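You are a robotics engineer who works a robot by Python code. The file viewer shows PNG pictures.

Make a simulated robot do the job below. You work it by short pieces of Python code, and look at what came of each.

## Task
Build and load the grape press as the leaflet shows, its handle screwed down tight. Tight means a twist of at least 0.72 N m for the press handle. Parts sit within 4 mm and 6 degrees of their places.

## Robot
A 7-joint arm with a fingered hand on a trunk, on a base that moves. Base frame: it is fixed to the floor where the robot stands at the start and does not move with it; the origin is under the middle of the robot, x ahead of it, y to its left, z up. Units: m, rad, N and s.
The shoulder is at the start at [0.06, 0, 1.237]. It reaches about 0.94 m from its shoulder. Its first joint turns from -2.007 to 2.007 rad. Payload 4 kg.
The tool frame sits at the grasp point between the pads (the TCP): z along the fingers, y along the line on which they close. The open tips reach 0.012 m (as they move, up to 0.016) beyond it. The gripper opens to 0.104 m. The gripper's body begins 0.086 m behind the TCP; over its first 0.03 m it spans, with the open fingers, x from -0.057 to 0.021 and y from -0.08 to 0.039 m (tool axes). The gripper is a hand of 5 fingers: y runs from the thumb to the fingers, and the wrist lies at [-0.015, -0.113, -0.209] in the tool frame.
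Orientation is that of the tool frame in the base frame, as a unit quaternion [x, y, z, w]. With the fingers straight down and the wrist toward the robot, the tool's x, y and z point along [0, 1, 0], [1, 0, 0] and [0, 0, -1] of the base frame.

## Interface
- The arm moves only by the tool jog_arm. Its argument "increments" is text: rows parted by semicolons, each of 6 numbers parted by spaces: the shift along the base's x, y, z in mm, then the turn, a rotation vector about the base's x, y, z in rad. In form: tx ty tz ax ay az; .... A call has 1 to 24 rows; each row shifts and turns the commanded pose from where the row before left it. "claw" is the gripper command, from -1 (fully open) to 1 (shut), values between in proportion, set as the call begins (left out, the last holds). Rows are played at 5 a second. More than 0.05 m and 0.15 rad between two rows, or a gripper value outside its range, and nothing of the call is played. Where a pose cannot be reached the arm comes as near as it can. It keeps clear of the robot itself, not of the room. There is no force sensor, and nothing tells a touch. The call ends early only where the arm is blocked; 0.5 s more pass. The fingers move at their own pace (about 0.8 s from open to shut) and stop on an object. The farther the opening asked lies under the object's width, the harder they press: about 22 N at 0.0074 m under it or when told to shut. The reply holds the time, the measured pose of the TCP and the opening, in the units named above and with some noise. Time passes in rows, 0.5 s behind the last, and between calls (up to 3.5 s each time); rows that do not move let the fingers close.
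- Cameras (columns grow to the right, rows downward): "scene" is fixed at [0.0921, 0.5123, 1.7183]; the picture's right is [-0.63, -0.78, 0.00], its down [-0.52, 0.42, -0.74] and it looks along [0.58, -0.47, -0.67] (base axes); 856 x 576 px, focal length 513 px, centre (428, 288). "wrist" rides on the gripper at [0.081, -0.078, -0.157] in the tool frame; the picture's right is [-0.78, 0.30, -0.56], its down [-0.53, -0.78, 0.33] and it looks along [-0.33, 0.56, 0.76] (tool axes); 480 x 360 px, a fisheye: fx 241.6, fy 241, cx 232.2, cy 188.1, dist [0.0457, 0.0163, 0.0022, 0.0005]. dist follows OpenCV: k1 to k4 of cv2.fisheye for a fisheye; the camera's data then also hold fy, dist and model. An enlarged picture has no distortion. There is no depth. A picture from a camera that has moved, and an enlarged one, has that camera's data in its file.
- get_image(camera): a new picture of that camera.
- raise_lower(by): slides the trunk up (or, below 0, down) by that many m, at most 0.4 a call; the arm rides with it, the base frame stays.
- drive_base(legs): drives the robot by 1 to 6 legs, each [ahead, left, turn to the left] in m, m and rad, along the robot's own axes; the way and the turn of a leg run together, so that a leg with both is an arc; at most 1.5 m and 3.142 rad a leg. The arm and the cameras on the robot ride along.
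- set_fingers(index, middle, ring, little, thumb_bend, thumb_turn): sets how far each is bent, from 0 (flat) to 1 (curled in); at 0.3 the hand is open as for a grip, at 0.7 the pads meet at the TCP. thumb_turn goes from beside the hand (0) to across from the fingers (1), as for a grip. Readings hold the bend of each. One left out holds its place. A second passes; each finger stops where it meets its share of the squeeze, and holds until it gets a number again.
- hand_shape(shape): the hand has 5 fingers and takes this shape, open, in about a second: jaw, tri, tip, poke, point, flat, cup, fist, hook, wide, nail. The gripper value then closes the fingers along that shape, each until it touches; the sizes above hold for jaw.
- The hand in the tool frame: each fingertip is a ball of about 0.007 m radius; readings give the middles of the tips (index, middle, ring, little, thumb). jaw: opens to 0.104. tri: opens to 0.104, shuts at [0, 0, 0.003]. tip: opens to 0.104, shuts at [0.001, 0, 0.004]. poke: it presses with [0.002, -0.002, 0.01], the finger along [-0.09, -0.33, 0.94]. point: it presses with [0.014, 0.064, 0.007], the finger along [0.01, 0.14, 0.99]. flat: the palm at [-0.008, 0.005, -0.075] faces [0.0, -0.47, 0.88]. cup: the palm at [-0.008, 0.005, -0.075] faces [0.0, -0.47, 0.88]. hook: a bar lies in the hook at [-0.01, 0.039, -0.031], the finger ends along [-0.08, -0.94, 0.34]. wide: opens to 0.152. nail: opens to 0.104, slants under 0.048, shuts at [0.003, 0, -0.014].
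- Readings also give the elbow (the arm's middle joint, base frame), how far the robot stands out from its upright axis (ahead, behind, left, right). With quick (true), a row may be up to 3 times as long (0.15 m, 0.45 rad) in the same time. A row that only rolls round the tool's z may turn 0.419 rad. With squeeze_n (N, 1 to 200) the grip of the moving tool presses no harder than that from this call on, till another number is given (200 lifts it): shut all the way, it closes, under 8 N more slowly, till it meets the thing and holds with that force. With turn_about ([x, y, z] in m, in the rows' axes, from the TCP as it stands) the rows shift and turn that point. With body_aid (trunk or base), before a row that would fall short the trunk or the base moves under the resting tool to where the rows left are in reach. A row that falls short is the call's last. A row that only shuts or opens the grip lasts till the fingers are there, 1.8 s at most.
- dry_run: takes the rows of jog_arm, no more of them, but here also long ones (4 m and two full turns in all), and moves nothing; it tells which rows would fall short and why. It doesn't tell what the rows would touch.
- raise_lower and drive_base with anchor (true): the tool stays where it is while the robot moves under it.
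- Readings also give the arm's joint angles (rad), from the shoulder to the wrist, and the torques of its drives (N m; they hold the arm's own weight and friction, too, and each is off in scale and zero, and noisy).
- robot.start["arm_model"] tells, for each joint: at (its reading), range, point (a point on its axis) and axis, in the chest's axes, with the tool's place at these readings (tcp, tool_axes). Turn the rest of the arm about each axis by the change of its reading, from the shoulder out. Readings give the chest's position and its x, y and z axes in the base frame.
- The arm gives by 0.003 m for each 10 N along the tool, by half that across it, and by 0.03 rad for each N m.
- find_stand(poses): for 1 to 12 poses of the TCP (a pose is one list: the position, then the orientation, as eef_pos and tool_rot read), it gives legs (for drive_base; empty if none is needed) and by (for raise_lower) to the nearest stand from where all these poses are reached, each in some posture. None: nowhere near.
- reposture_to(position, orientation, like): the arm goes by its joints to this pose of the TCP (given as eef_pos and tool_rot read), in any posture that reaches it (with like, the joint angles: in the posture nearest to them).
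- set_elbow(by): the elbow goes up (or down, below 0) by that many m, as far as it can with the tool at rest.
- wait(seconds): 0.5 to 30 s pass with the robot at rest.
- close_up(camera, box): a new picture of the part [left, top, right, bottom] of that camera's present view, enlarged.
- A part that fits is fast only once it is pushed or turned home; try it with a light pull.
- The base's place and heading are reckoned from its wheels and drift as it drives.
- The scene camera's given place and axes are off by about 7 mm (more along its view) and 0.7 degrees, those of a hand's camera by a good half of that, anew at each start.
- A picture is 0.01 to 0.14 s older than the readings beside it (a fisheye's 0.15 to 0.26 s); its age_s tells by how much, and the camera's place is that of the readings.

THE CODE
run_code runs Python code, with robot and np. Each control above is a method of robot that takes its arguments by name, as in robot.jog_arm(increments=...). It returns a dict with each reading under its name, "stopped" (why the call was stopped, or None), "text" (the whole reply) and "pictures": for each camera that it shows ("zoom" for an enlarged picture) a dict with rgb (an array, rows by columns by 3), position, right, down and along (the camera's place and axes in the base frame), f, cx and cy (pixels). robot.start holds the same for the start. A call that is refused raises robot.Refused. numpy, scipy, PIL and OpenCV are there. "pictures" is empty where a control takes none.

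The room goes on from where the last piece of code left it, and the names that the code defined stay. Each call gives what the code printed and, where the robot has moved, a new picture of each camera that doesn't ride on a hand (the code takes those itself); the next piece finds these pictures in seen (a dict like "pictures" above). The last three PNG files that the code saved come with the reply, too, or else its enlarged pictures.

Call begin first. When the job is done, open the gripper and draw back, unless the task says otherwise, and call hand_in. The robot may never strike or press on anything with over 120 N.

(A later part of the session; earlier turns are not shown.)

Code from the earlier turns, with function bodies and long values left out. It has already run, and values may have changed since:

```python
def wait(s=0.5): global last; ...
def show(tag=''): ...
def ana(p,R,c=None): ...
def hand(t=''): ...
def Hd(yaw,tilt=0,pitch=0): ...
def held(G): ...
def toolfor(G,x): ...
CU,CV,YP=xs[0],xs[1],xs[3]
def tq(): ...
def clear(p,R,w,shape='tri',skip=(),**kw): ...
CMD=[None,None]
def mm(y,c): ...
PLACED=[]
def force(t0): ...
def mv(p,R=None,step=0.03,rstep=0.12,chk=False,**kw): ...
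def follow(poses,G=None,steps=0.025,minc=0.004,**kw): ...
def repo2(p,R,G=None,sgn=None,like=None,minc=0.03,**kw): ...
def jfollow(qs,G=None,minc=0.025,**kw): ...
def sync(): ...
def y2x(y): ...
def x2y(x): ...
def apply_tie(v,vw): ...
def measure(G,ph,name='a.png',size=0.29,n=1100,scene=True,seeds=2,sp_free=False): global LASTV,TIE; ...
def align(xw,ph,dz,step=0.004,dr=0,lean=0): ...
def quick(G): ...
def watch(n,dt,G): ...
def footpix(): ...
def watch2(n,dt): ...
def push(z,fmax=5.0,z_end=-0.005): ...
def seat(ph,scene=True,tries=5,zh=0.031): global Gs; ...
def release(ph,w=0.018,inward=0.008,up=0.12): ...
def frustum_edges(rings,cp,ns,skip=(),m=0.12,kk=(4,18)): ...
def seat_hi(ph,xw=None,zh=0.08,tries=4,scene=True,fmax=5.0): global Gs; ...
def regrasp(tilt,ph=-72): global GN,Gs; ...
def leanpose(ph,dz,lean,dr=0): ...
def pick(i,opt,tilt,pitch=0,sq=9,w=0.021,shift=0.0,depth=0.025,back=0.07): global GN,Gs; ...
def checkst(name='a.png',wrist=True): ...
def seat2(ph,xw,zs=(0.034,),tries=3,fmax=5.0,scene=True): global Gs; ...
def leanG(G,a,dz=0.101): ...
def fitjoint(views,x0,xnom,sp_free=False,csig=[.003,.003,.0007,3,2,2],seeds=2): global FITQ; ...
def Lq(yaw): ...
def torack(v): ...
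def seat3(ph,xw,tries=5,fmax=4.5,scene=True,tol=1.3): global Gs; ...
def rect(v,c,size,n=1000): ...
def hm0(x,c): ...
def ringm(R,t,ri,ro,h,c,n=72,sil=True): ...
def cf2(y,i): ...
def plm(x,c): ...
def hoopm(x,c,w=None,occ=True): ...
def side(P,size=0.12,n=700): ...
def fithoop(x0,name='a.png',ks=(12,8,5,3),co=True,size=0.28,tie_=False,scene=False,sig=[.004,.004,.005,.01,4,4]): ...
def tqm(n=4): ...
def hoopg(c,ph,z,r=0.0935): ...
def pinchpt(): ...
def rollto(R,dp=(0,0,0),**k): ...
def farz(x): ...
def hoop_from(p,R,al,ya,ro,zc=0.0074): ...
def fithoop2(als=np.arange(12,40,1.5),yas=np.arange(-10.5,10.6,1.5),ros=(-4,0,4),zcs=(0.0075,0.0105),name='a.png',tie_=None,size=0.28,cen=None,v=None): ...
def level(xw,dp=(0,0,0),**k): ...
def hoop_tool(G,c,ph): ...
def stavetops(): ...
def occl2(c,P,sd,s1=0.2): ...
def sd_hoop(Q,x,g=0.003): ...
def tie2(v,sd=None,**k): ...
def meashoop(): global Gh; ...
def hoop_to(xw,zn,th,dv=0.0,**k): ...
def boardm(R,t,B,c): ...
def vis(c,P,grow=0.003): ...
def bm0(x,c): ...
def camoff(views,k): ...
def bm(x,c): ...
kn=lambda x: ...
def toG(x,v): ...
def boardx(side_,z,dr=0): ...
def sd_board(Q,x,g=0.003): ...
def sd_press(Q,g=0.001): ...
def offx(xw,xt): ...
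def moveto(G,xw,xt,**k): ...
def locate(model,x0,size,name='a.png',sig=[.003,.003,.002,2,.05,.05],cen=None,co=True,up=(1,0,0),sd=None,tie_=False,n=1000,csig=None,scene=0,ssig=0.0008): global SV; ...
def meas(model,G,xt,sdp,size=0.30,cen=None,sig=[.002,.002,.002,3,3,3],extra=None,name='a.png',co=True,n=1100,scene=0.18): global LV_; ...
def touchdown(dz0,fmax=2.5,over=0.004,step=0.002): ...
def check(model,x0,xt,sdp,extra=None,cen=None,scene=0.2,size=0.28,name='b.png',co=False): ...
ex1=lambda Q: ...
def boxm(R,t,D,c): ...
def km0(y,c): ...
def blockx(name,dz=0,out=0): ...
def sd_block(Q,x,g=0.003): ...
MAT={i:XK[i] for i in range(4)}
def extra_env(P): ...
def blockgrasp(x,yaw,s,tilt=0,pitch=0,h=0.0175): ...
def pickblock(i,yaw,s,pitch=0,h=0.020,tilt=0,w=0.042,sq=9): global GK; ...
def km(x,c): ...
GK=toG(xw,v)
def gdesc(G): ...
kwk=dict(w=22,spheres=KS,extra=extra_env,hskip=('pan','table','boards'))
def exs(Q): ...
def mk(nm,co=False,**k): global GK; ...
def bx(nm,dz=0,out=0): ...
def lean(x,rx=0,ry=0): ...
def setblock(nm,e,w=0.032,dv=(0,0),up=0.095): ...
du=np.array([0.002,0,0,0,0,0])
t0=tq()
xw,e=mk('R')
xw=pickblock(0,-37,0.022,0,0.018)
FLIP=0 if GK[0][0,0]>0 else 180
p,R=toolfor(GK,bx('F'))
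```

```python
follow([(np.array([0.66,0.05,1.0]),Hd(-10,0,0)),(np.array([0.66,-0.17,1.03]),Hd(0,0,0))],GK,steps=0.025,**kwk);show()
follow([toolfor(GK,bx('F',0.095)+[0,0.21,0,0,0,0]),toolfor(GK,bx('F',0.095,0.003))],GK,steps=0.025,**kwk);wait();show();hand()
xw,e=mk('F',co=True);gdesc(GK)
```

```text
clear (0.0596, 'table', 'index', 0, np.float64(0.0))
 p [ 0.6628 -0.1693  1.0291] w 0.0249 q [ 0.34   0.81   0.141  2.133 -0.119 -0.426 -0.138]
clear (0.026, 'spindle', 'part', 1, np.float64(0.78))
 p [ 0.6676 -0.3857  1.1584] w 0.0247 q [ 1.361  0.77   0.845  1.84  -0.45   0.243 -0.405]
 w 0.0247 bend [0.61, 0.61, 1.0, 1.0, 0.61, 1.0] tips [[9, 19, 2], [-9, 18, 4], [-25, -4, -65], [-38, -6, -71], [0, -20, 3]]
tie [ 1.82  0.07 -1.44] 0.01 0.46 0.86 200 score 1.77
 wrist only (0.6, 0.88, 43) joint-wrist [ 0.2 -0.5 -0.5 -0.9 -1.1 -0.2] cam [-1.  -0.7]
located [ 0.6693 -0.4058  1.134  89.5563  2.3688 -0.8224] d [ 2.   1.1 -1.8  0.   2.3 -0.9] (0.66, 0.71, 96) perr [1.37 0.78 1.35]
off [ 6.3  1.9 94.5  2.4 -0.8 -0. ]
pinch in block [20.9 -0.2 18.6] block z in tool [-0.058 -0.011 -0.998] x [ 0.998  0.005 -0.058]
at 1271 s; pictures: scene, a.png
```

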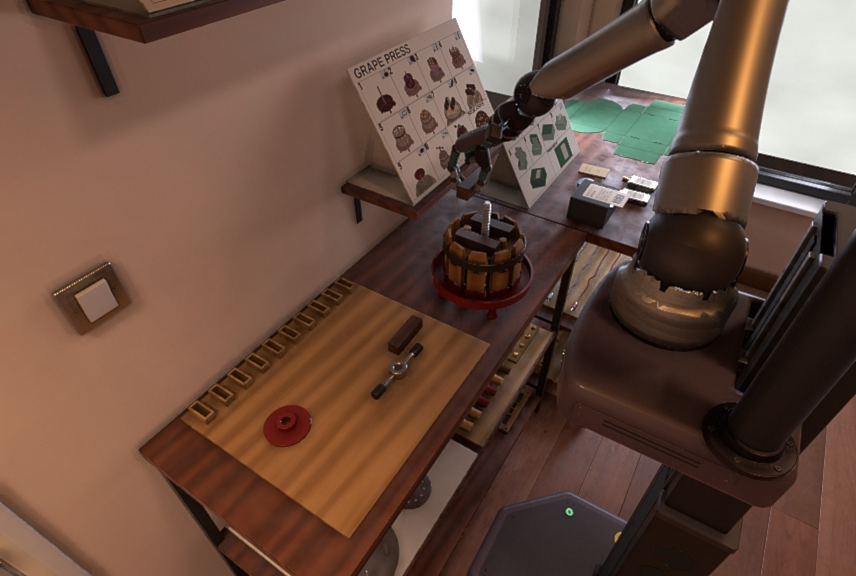

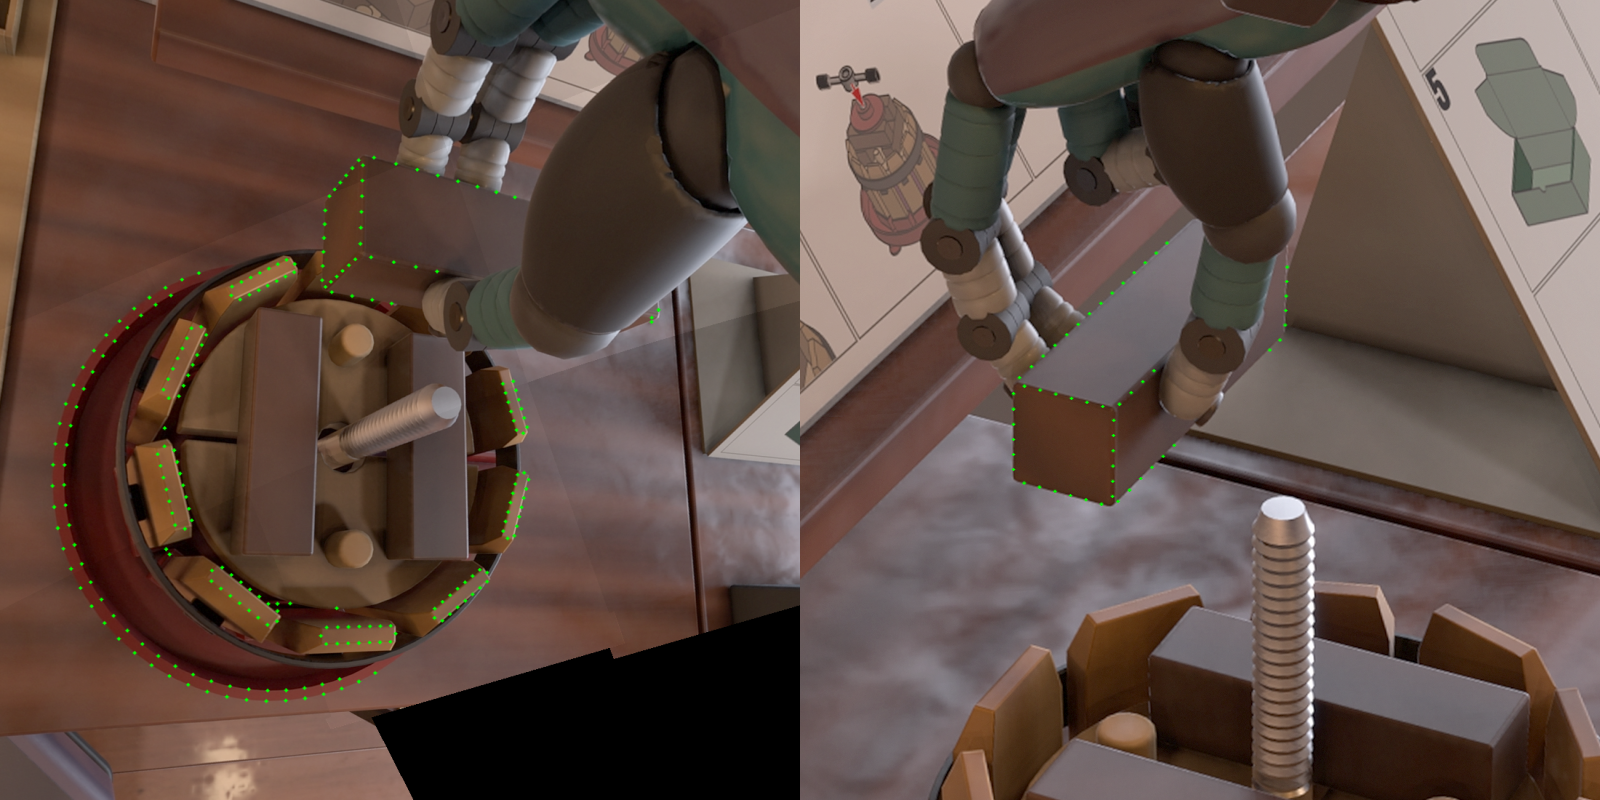

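```python
t0=tq();moveto(GK,xw,bx('F',0.08,0.002),step=0.01);mv(CMD[0]+[0,0,-0.04],step=0.01);print(force(t0).round(1));wait();xw,e=mk('F')
assert np.abs(e[:2]).max()<5
t0=tq();moveto(GK,xw,bx('F',0.010,0),step=0.006);print(force(t0).round(1));wait();xw,e=mk('F');gdesc(GK)
assert np.abs(e[:2]).max()<2.5 and FITQ[1]>0.6
setblock('F',e,dv=(-0.6*e[0]/1000,-0.6*e[1]/1000),w=0.034,up=0.08)
```

```text
[ 1.4  0.3 -2.1]
tie [ 2.43  1.56 -0.8 ] -0.02 0.48 0.81 180 score 1.77
 wrist only (0.44, 0.77, 35) joint-wrist [ 0.6  2.  -0.1 -0.1 -2.2  0.3] cam [-0.7 -0.8]
located [ 0.6668 -0.4074  1.0787 89.9593  0.3221 -0.2628] d [ 2.8  1.7 -0.9  0.3  0.4 -0.4] (0.64, 0.77, 95) perr [ 2.29 -0.46 -0.01]
off [ 3.8  0.3 39.2  0.3 -0.3  0.4]
[-0.5 -0.2  0.2]
tie [ 2.03  1.09 -1.06] -0.02 0.48 0.77 184 score 1.73
 wrist only (0.42, 0.9, 30) joint-wrist [-0.2  2.3 -0.2 -0.3  0.8 -0.4] cam [ 0.  -1.2]
located [ 0.661  -0.4082  1.0493 88.984   0.6834 -1.0737] d [ 1.7  1.8 -0.9 -0.4  0.6 -1.3] (0.56, 0.87, 89) perr [ 1.18 -1.23 -0.08]
off [-2.  -0.5  9.8  0.7 -1.1 -0.6]
pinch in block [20.3 -0.8 18.1] block z in tool [-0.075 -0.04  -0.996] x [ 0.997  0.006 -0.075]
down [(3.0, 0.7), (1.0, 0.5), (-1.0, 1.6), (-3.0, 5.3)]
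tie [-0.3   1.08  0.17] -0.06 0.61 0.81 182 score 1.72
 wrist only (0.41, 0.9, 39) joint-wrist [-0.1 -0.3  0.3 -0.5 -1.  -0.1] cam [-0.3 -0.9]
located [ 0.6621 -0.4085  1.0402 89.9779  1.1975 -0.3186] d [-0.3  0.8  0.9  0.9  0.7  0.8] (0.39, 0.79, 86) perr [ 3.32 -1.45  1.65]
off [-0.9 -0.8  0.7  1.2 -0.3  0.4]
 w 0.0327 bend [0.57, 0.57, 0.95, 0.96, 0.57, 1.0] tips [[9, 24, 3], [-8, 24, 4], [-26, -7, -56], [-36, -8, -62], [0, -26, 3]]
[ 0.4  0.3 -3.1]
[ 0.9  0.1 -3.7]
tie [ 1.09  0.49 -0.8 ] 0.0 0.62 0.71 210 score 1.75
 wrist only (0.33, 0.81, 52) joint-wrist [ 0.1 -0.2 -0.3 -0.1 -0.1 -0. ] cam [-0.6 -0.9]
located [ 0.6615 -0.4075  1.0413 89.6477  0.8864  0.2114] d [-0.5  1.   1.8 -0.3  0.9  0.2] (0.36, 0.84, 107) perr [ 2.74 -1.11  0.11]
off [-1.5  0.2  1.8  0.9  0.2  0.1]
at 1285 s; pictures: scene, a.png, b.png
```

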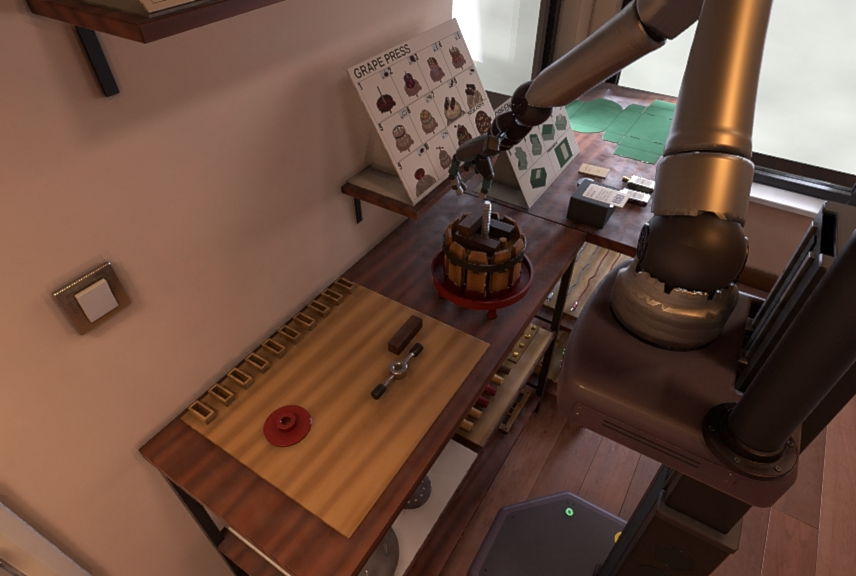

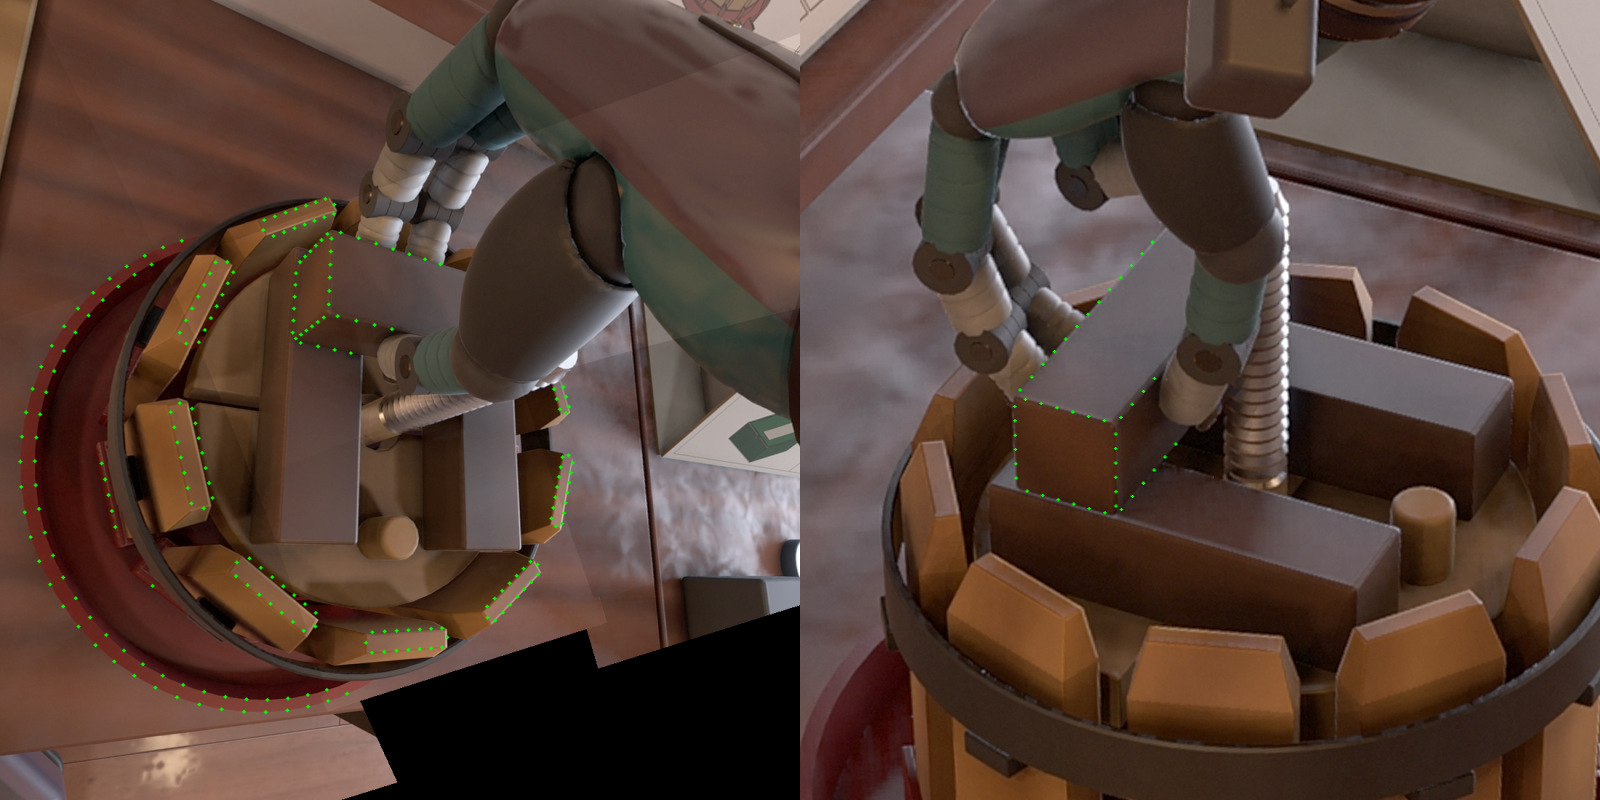

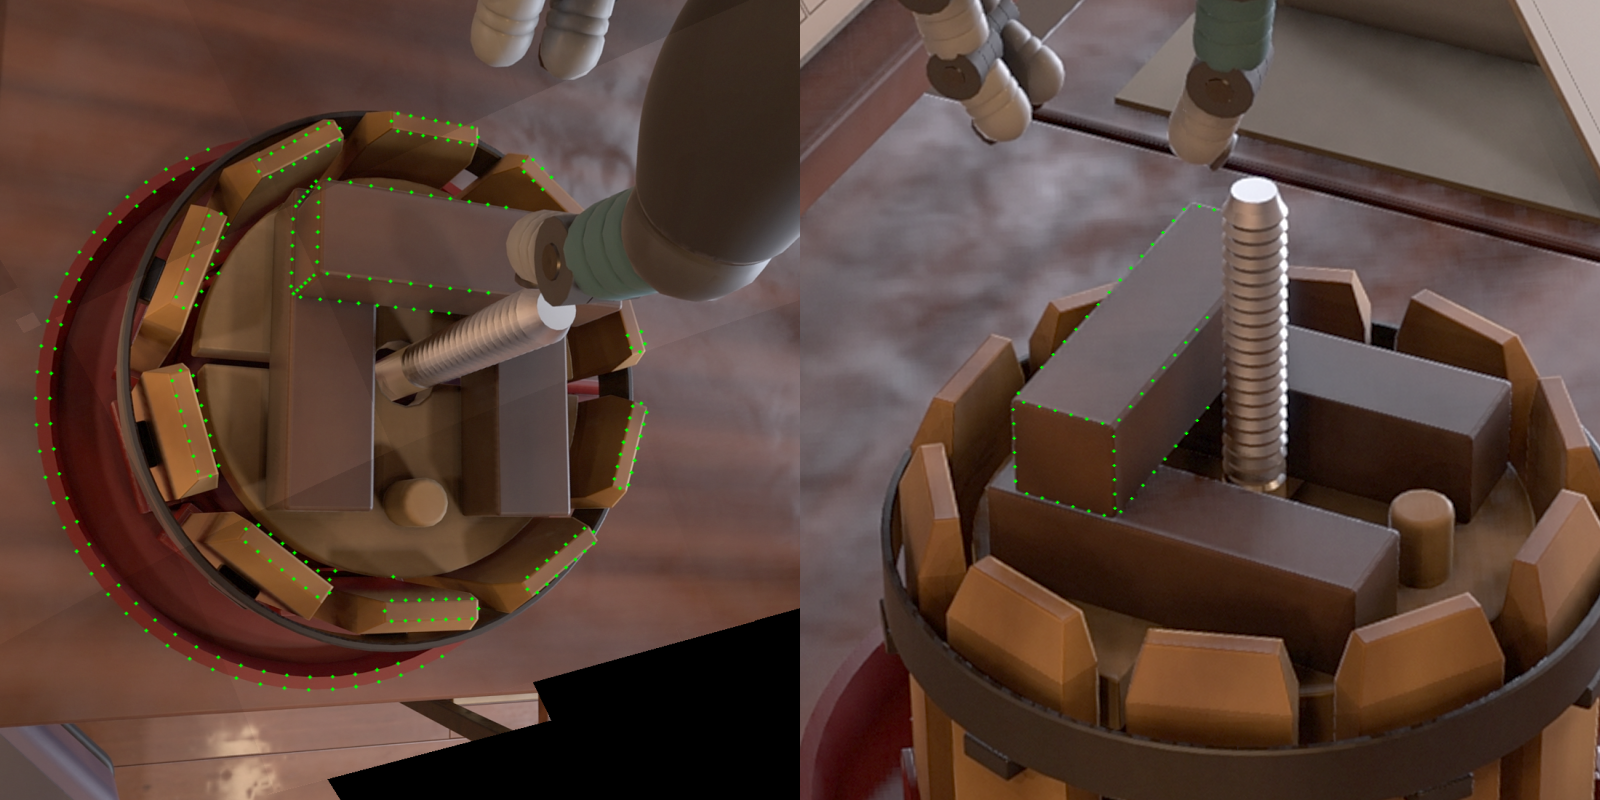

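```python
for nm,(p,R) in(('mat',blockgrasp(MAT[3],181,0.023,0,0,0.018)),('mat+',blockgrasp(MAT[3]+[0,0,0.25,0,0,0],181,0.023,0,0,0.018)),('press+',blockgrasp(blockx('N',0.09),180,0.023,0,0,0.018)),('press',blockgrasp(blockx('N'),180,0.023,0,0,0.018))):
    print(nm,clear(p,R,40,'tri',placed=PLACED,extra=extra_env,skip=('mat3',)))
    for o in ana(p,R):
        if abs(o[0])<50:print('   ',round(o[0]),round(o[1],2),o[2])
```

```text
mat (0.011, 'table', 'index')
    15 0.04 [ 0.2193  1.4996  0.2422  0.9535  2.8178 -1.3681  0.0509]
    -15 0.05 [-0.0194  1.4996 -0.2422  0.9535  0.1946  1.3527  2.9495]
    30 0.3 [ 0.3315  1.5421  0.4807  0.9535  2.5656 -1.4203  0.1605]
    -30 0.17 [-0.1317  1.5421 -0.4807  0.9535  0.4505  1.3907  2.8335]
    -30 0.17 [-0.1317  1.5421 -0.4807  0.9535 -2.6911 -1.3907 -0.3081]
    45 0.11 [ 0.4306  1.6095  0.7131  0.9535 -0.8192  1.4974 -2.8887]
    45 0.51 [ 0.4306  1.6095  0.7131  0.9535  2.3224 -1.4974  0.2529]
    -45 0.27 [-0.2308  1.6095 -0.7131  0.9535  0.6983  1.4559  2.7318]
    -45 0.42 [-0.2308  1.6095 -0.7131  0.9535 -2.4433 -1.4559 -0.4098]
mat+ (0.0739, 'leaflet', 'cam')
    -15 0.1 [-0.0809  0.9649 -0.3202  1.2144  0.1429  1.6334  2.9048]
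    30 0.06 [ 0.4384  1.0327  0.6213  1.2144 -0.4691  1.706  -2.9419]
    30 0.19 [ 0.4384  1.0327  0.6213  1.2144  2.6725 -1.706   0.1997]
    -30 0.24 [-0.239   1.0327 -0.6213  1.2144  0.3466  1.6696  2.7597]
    -30 0.07 [-0.239   1.0327 -0.6213  1.2144 -2.795  -1.6696 -0.3819]
    45 0.19 [ 0.5609  1.1353  0.8942  1.2144 -0.6622  1.786  -2.8141]
    45 0.22 [ 0.5609  1.1353  0.8942  1.2144  2.4794 -1.786   0.3275]
    -45 0.27 [-0.3615  1.1353 -0.8942  1.2144  0.5442  1.7339  2.624 ]
    -45 0.26 [-0.3615  1.1353 -0.8942  1.2144 -2.5974 -1.7339 -0.5176]
press+ (0.0311, 'spindle', 'thumb')
    0 0.31 [ 0.5589  0.9022 -0.      1.2542 -0.318   1.5561  2.6935]
    0 0.04 [ 0.5589  0.9022 -0.      1.2542  2.8236 -1.5561 -0.4481]
    15 0.17 [ 0.7499  0.9274  0.3291  1.2542 -0.5281  1.6192  2.8333]
    15 0.25 [ 0.7499  0.9274  0.3291  1.2542  2.6135 -1.6192 -0.3083]
    -15 0.46 [ 0.3679  0.9274 -0.3291  1.2542 -0.101   1.5242  2.5435]
    30 0.04 [ 0.9154  0.9988  0.6362  1.2542 -0.7288  1.7094  2.9579]
    30 0.3 [ 0.9154  0.9988  0.6362  1.2542  2.4128 -1.7094 -0.1837]
    -30 0.48 [ 0.2025  0.9988 -0.6362  1.2542  0.1184  1.5255  2.39  ]
    45 0.18 [ 1.0416  1.1061  0.9113  1.2542  2.221  -1.8222 -0.0777]
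    -45 0.45 [ 0.0762  1.1061 -0.9113  1.2542  0.335   1.56    2.2405]
    -45 0.06 [ 0.0762  1.1061 -0.9113  1.2542 -2.8066 -1.56   -0.9011]
press (0.0012, 'blkF', 'thumb')
    0 0.26 [ 0.5589  1.0692 -0.      1.237  -0.3221  1.4139  2.7408]
    0 0.04 [ 0.5589  1.0692 -0.      1.237   2.8195 -1.4139 -0.4008]
    15 0.12 [ 0.7289  1.0914  0.2939  1.237  -0.553   1.4783  2.8791]
    15 0.27 [ 0.7289  1.0914  0.2939  1.237   2.5886 -1.4783 -0.2625]
    -15 0.41 [ 0.389   1.0914 -0.2939  1.237  -0.0825  1.3834  2.5901]
    30 0.44 [ 0.8814  1.1552  0.5738  1.237   2.3693 -1.5716 -0.143 ]
    -30 0.57 [ 0.2365  1.1552 -0.5738  1.237   0.1595  1.3893  2.4361]
    45 0.32 [ 1.0051  1.2533  0.8319  1.237   2.1614 -1.6881 -0.0459]
    -45 0.58 [ 0.1127  1.2533 -0.8319  1.237   0.3968  1.431   2.2885]
    -45 0.12 [ 0.1127  1.2533 -0.8319  1.237  -2.7448 -1.431  -0.8531]
at 1285 s; pictures: none, as the robot has not moved
```

```python
follow([(CMD[0]+[0.0,0.003,0.04],CMD[1]),(np.array([0.62,-0.05,1.17]),Hd(10,0,0))],None,w=34,extra=extra_env,minc=0.002);show()
pm=np.array([0.62,-0.05,1.14]);like=[o[2] for o in ana(pm,Hd(181)) if round(o[0])==-45 and o[2][5]>0][0]
repo2(pm,Hd(181),None,like=like,w=34,extra=extra_env)
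follow([(np.array([0.68,-0.15,1.02]),Hd(181))],None,w=34,extra=extra_env);show()
xw=pickblock(3,181,0.023,0,0.018,w=0.040);gdesc(GK)
FLIP=180 if GK[0][0,0]>0 else 0
p,R=toolfor(GK,bx('N'));print(FLIP,R.round(2))
for w in(23,32):print([clear(p+[0,0,dz],R,w,'tri',placed=PLACED,extra=extra_env,skip=('grape',)) for dz in(0,0.01,0.02,0.05)])
```

```text
clear (0.0207, 'spindle', 'thumb', 0, np.float64(0.0))
 p [ 0.6218 -0.0504  1.1718] w 0.0326 q [ 0.005  0.274  0.126  2.299 -0.007 -0.075 -0.054]
repo clear (0.1407, 'hishelf', 'flange', 12, np.float64(1.0)) [-0.7551  1.0438 -0.9578  1.5175  0.6737  1.6771  2.7605]
repo p [ 0.6201 -0.0496  1.1402] w 0.0326 q [-0.74   1.025 -0.927  1.517  0.649  1.669  2.777]
clear (0.0725, 'leaflet', 'cam', 0, np.float64(1.0))
 p [ 0.6803 -0.1501  1.021 ] w 0.0326 q [-0.421  1.346 -0.85   1.236  0.71   1.571  2.656]
clear (0.0164, 'shelf', 'cam', 1, np.float64(1.0))
 p [ 0.6923 -0.1894  0.933 ] w 0.0378 q [-0.279  1.543 -0.792  1.038  0.737  1.504  2.67 ]
located [ 0.6924 -0.1646  0.8711 91.271   0.0013  0.0064] d [0.8 0.4 2.1 0.3 0.  0. ] (0.33, 0.82, 45) perr [ 0.24 -1.32  2.47]
(0.0114, 'table', 'index', 0, np.float64(1.0))
[ 0.1 -0.2  1.4] [-0.56 -1.74  2.26 -0.03  0.29 -0.02]
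 w 0.0233 bend [0.62, 0.62, 1.0, 1.0, 0.59, 1.0] tips [[9, 17, 4], [-9, 18, 4], [-25, -6, -65], [-37, -6, -70], [0, -21, 3]]
 w 0.023 bend [0.62, 0.62, 1.0, 1.0, 0.59, 1.0] tips [[9, 17, 4], [-9, 18, 4], [-25, -5, -66], [-37, -6, -70], [0, -21, 3]]
 wrist only (0.39, 0.88, 48) joint-wrist [ 0.1  0.  -0.2  0.  -0.2 -0.5] cam [-0.9 -1.3]
located [ 0.6952 -0.1643  0.918  91.8312 -1.1617 -0.7585] d [ 0.5  0.3 -0.6  0.4 -1.1 -0.7] (0.55, 0.88, 101) perr [ 1.18 -0.94  1.6 ]
pinch in block [-23.6   1.8  17.5] block z in tool [-0.02   0.016 -1.   ] x [-1.     0.01   0.021]
0 [[-0.02 -1.   -0.02]
 [-1.    0.02  0.02]
 [-0.02  0.02 -1.  ]]
[(0.009, 'blkF', 'thumb'), (0.0092, 'spindle', 'thumb'), (0.0092, 'spindle', 'thumb'), (0.0096, 'spindle', 'thumb')]
[(0.0052, 'blkF', 'thumb'), (0.0084, 'spindle', 'thumb'), (0.0084, 'spindle', 'thumb'), (0.0084, 'spindle', 'thumb')]
at 1307 s; pictures: scene, c.png, a.png
```

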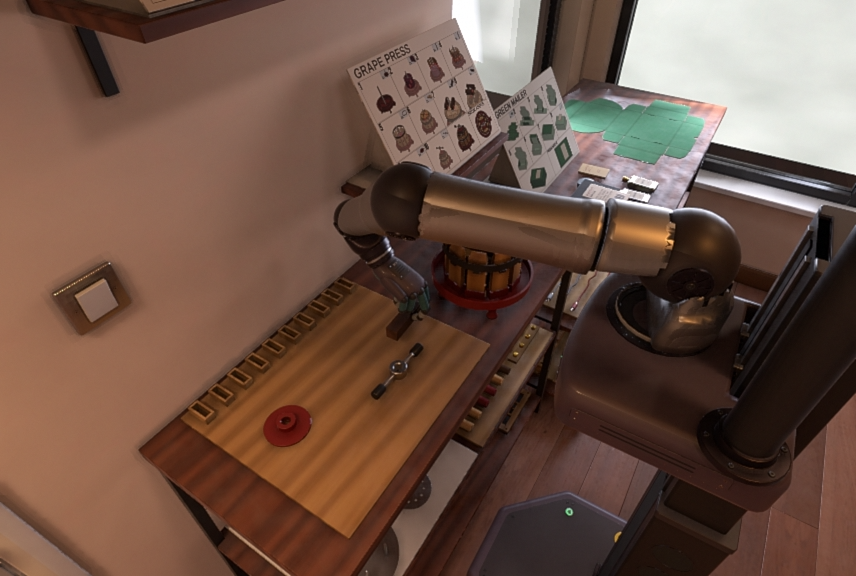

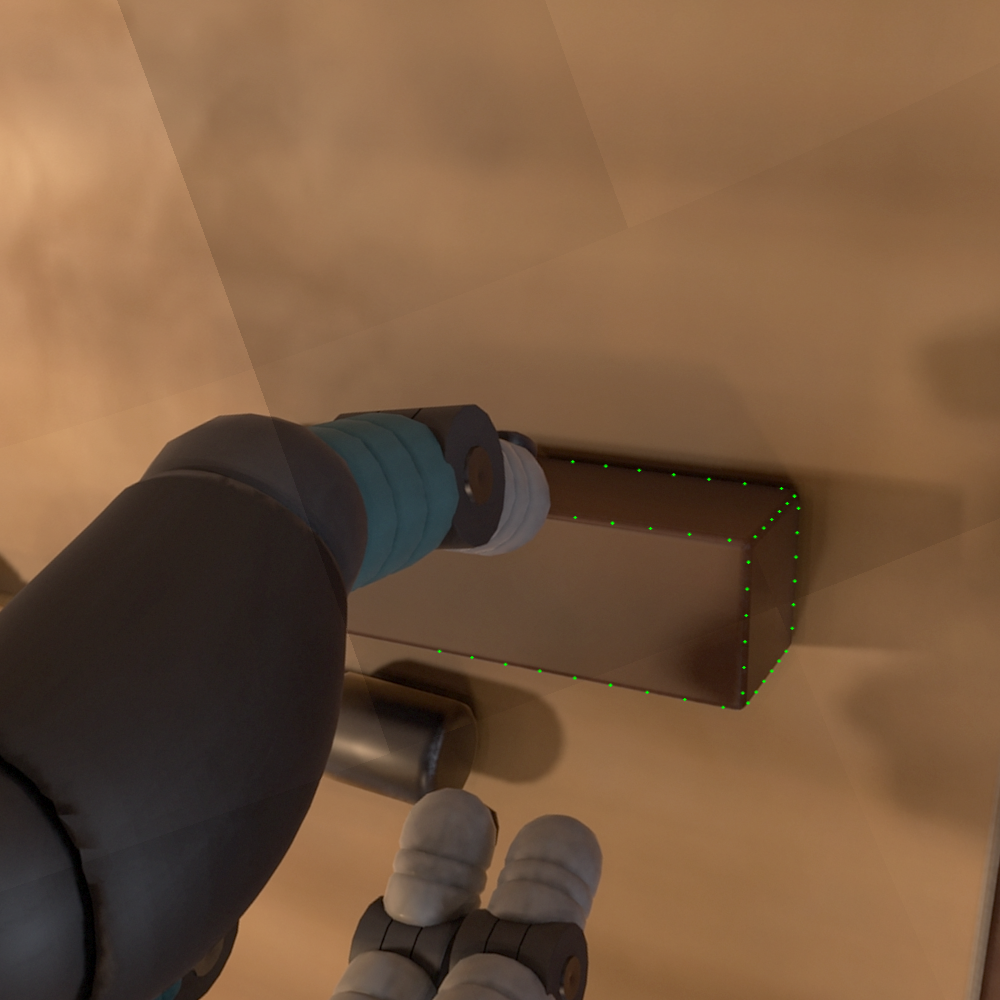

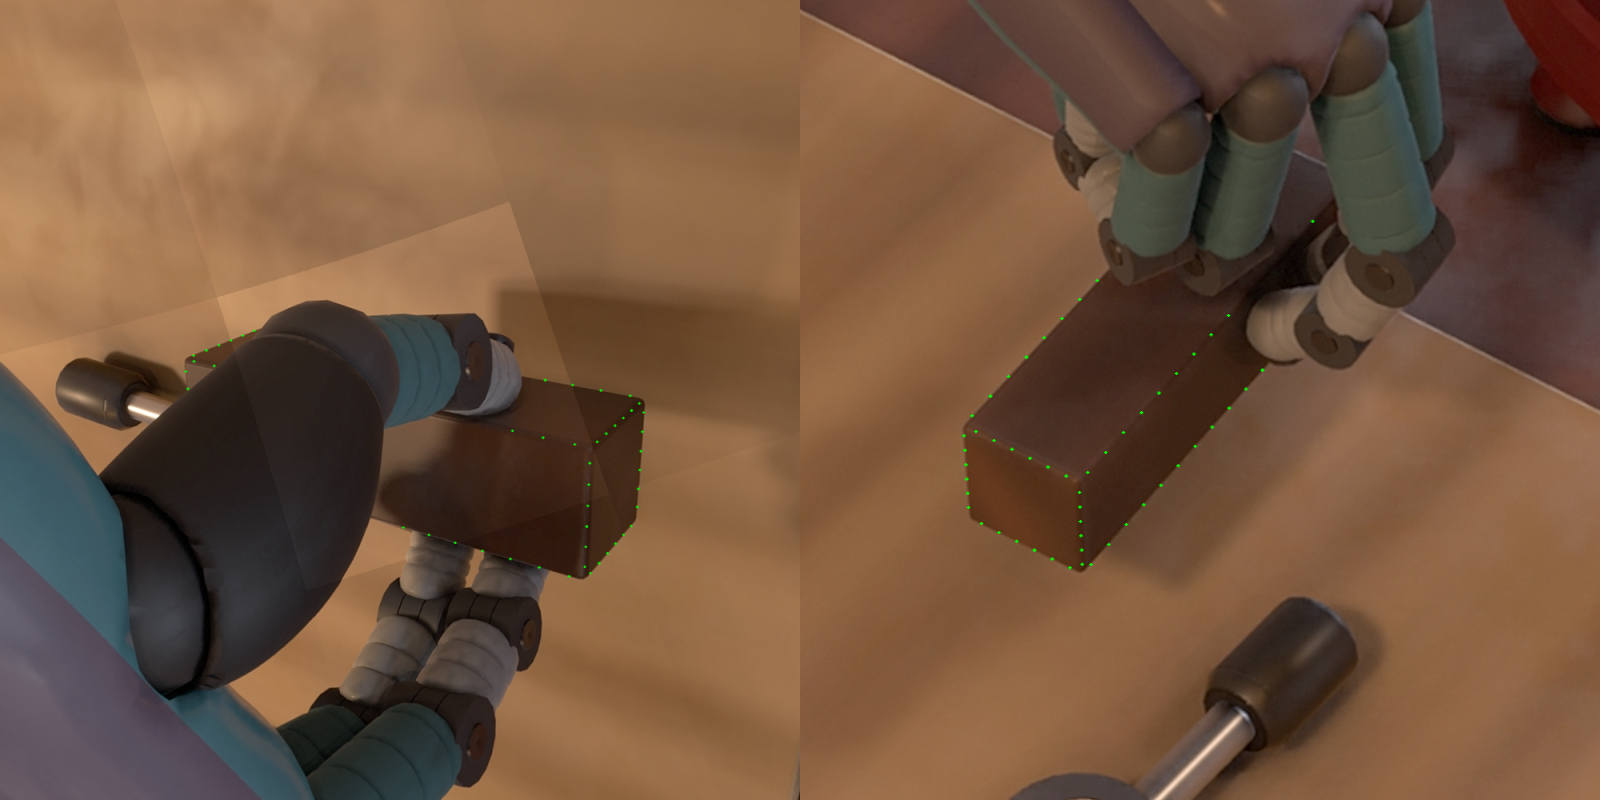

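```python
follow([(CMD[0]+[-0.05,0.02,0.08],CMD[1]),toolfor(GK,bx('N',0.095)+[0,0.25,0,0,0,0]),toolfor(GK,bx('N',0.095,0.003))],GK,steps=0.025,**kwk);wait();show();hand()
xw,e=mk('N',co=True);gdesc(GK)
assert np.abs(e[:2]).max()<8 and FITQ[1]>0.6
t0=tq();moveto(GK,xw,bx('N',0.08,0.002),step=0.01);mv(CMD[0]+[0,0,-0.04],step=0.01);print(force(t0).round(1));wait();xw,e=mk('N')
assert np.abs(e[:2]).max()<5
t0=tq();moveto(GK,xw,bx('N',0.010,0),step=0.006);print(force(t0).round(1));wait();xw,e=mk('N');gdesc(GK)
```

```text
clear (0.0182, 'shelf', 'cam', 0, np.float64(0.0))
 p [ 0.5981 -0.4303  1.1573] w 0.0215 q [ 0.061  1.136 -0.988  1.244  0.393  1.611  2.187]
 w 0.0215 bend [0.62, 0.62, 1.0, 1.0, 0.6, 1.0] tips [[9, 17, 4], [-10, 17, 5], [-25, -5, -66], [-37, -6, -70], [0, -21, 3]]
tie [ 1.01 -1.67 -2.15] 0.09 0.71 0.81 185 score 1.74
 wrist only (0.34, 0.85, 46) joint-wrist [ 0.2  0.1 -0.5 -0.1 -0.2 -1.5] cam [-0.2 -0.8]
located [ 0.601  -0.4088  1.1335 89.6332 -0.9188 -0.1468] d [ 1.  -2.2 -2.8 -0.1 -1.  -0.1] (0.59, 0.83, 107) perr [0.04 0.65 1.76]
off [-2.  -1.5 94.  -0.9 -0.1  0.1]
pinch in block [-23.4   1.7  17.8] block z in tool [-0.037  0.017 -0.999] x [-0.999  0.006  0.037]
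[ 0.4 -0.3  0.7]
tie [-0.69 -1.36 -1.49] 0.13 0.84 0.74 165 score 1.72
 wrist only (0.76, 0.74, 43) joint-wrist [-0.1 -0.1  0.3  0.2 -0.   0.7] cam [-0.1  0.1]
located [ 0.6027 -0.4091  1.0843 89.3904 -0.9431  0.8441] d [ 2.  -3.3  3.6  0.2 -1.1  0.9] (0.85, 0.77, 77) perr [0.59 0.36 0.78]
off [-0.3 -1.8 44.8 -0.9  0.8 -0.2]
[0.2 0.2 1.2]
tie [-0.07 -0.83 -1.46] 0.06 0.57 0.8 159 score 1.76
 wrist only (0.38, 0.78, 37) joint-wrist [-1.1  0.9 -2.   0.3  0.3  0.4] cam [ 0.7 -0.6]
located [ 0.5998 -0.4067  1.0452 90.962  -0.9271  0.3517] d [-2.9  0.  -5.5  1.2 -0.5  0.2] (0.87, 0.77, 82) perr [-0.18 -0.47  0.68]
off [-3.2  0.5  5.7 -0.9  0.4  1.4]
pinch in block [-22.8   2.3  16.1] block z in tool [-0.065 -0.002 -0.998] x [-0.998  0.027  0.065]
at 1318 s; pictures: scene, a.png
```

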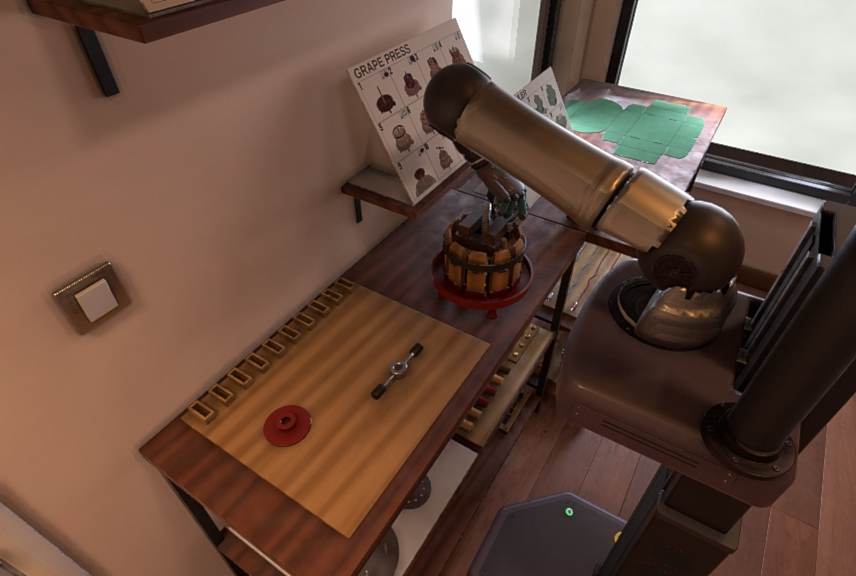

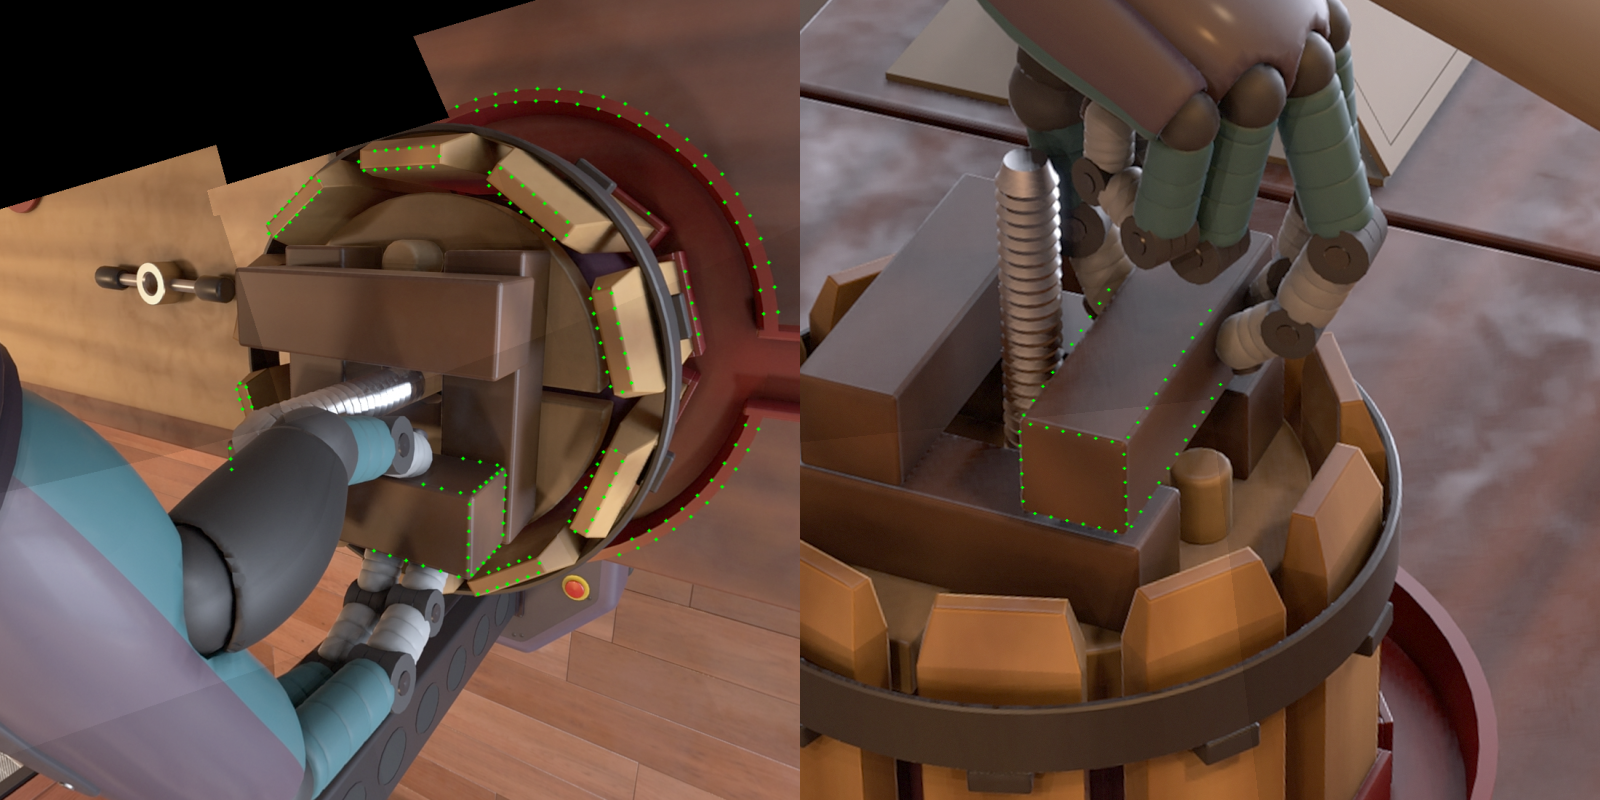

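```python
def mkG(pinch,zt,xt):
    z=np.array(zt,float);z/=np.linalg.norm(z);x=np.array(xt,float);x-=z*(x@z);x/=np.linalg.norm(x);R=np.c_[x,np.cross(z,x),z]
    return R,np.array([0,0,0.0035])-R@(np.array(pinch)/1000)
GK=mkG([-23.4,1.7,17.8],[-0.045,0.017,-1],[-1,0.006,0.045])
GK,xw,e=meas(km,GK,bx('N'),sd_block,cen=[CU-0.015,CV,1.04],extra=exs,co=True,scene=0.2,sig=[.001,.001,.001,1,1,1]);gdesc(GK)
```

```text
tie [-0.08 -0.79 -1.39] 0.07 0.59 0.79 163 score 1.73
 wrist only (0.28, 0.84, 38) joint-wrist [ 0.   0.4 -0.7 -0.7  0.5 -0.8] cam [ 0.1 -0.7]
located [ 0.5997 -0.4058  1.0444 90.1236  0.8012 -1.244 ] d [-0.4 -0.8 -1.   0.4  0.6 -0.5] (0.43, 0.86, 92) perr [-0.18 -0.47  0.68]
off [-3.3  1.4  4.9  0.8 -1.2  0.6]
pinch in block [-23.2   1.4  17.7] block z in tool [-0.034  0.026 -0.999] x [-0.999  0.012  0.035]
at 1318 s; pictures: a.png
```

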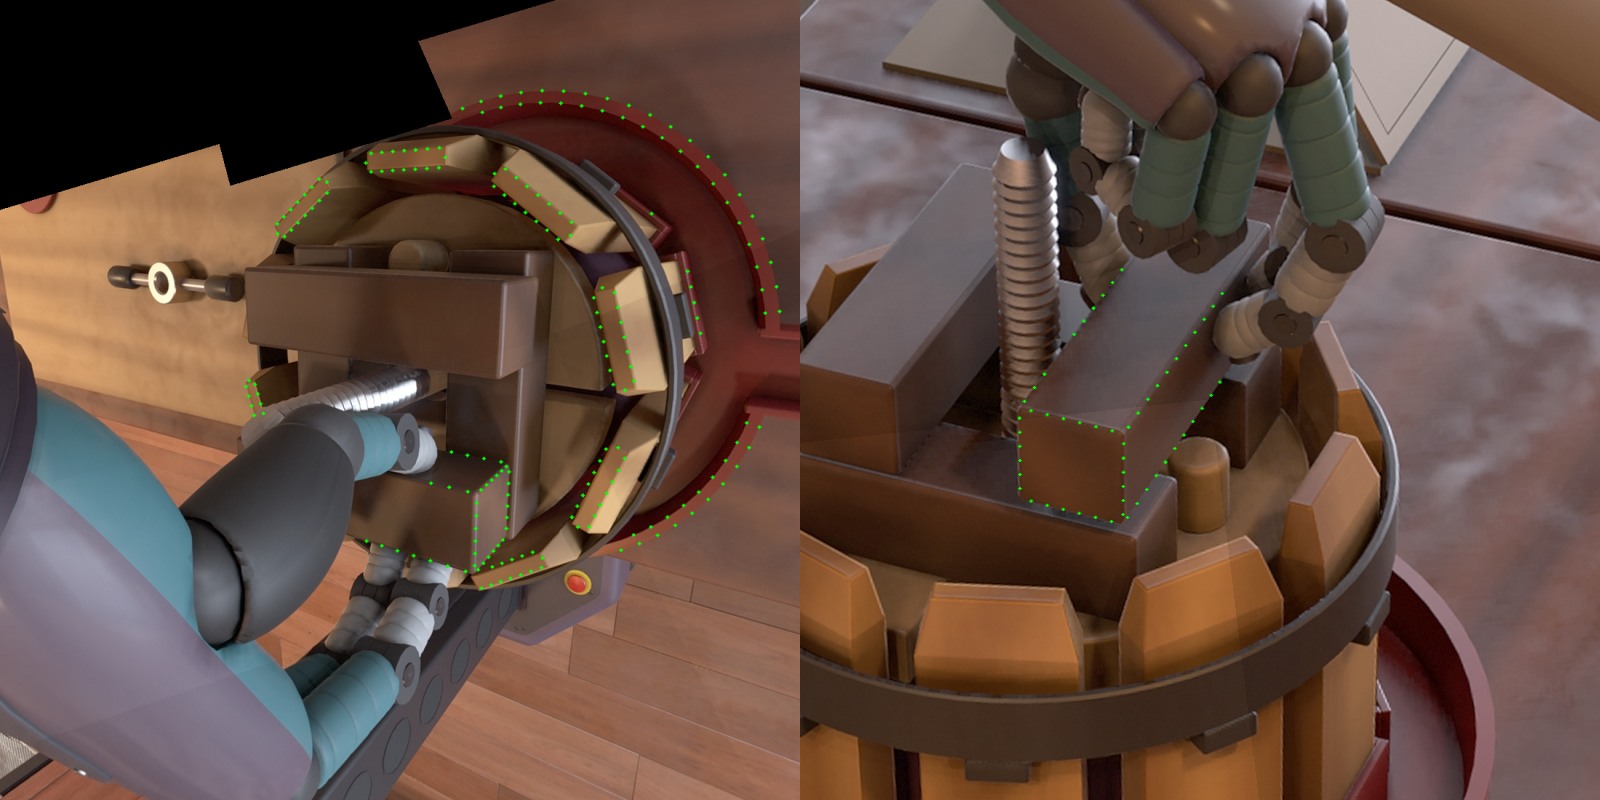

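```python
def mk(nm,co=True,**k):
    global GK
    GK,xw,e=meas(km,GK,bx(nm),sd_block,cen=(held(GK)[:3]+np.array([CU,CV,1.02]))/2,extra=exs,co=co,scene=0.2,sig=[.001,.001,.001,1,1,1],**k);return xw,e
moveto(GK,xw,bx('N',0.006),step=0.003);wait();xw,e=mk('N');gdesc(GK)
assert np.abs(e[:2]).max()<2.5 and FITQ[1]>0.6
setblock('N',e,dv=(-0.6*e[0]/1000,-0.6*e[1]/1000),w=0.032,up=0.08)
```

```text
tie [ 0.27 -1.24 -0.43] 0.03 0.58 0.78 157 score 1.74
 wrist only (0.27, 0.87, 38) joint-wrist [ 0.1  0.5 -0.6 -0.8  0.6 -1.1] cam [ 0.1 -0.6]
located [ 0.6035 -0.4073  1.0462 89.4804  0.3091 -0.6284] d [ 0.2 -1.  -0.7  0.   0.1 -0.3] (0.49, 0.87, 94) perr [-0.09 -0.35  0.59]
off [ 0.5 -0.   6.7  0.3 -0.6 -0.1]
pinch in block [-23.4   1.2  18. ] block z in tool [-0.032  0.032 -0.999] x [-0.999  0.012  0.032]
down [(3.0, 1.3), (1.0, 0.6), (-1.0, 1.7), (-3.0, 5.6)]
tie [ 0.81 -0.99  0.81] 0.12 0.66 0.79 156 score 1.73
 wrist only (0.44, 0.89, 38) joint-wrist [ 0.7  0.7  0.3 -1.8  1.3 -0.3] cam [ 0.4 -0.5]
located [ 0.6023 -0.4065  1.0392 89.854   0.1601 -0.6553] d [ 0.7 -0.8  0.7  0.5 -0.1  0.1] (0.59, 0.8, 92) perr [-1.48 -0.04  2.22]
off [-0.7  0.8 -0.3  0.2 -0.7  0.3]
 w 0.0318 bend [0.57, 0.58, 0.95, 0.96, 0.57, 1.0] tips [[9, 23, 4], [-10, 23, 4], [-25, -7, -56], [-36, -9, -62], [0, -24, 2]]
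[ 0.1  0.7 -4.4]
[ 0.2  0.8 -3.9]
tie [-0.14 -1.2  -1.43] 0.01 0.55 0.75 190 score 1.70
 wrist only (0.27, 0.93, 57) joint-wrist [-0.2  0.2 -0.8 -0.1 -0.  -0. ] cam [-0.1 -1.1]
located [ 0.6033 -0.4067  1.0399 89.9284 -0.0329 -0.0751] d [ 1.  -0.2  0.4  0.1 -0.  -0.1] (0.48, 0.74, 140) perr [-0.12  0.83  1.05]
off [ 0.3  0.5  0.4 -0.  -0.1  0.4]
at 1328 s; pictures: scene, a.png, b.png
```

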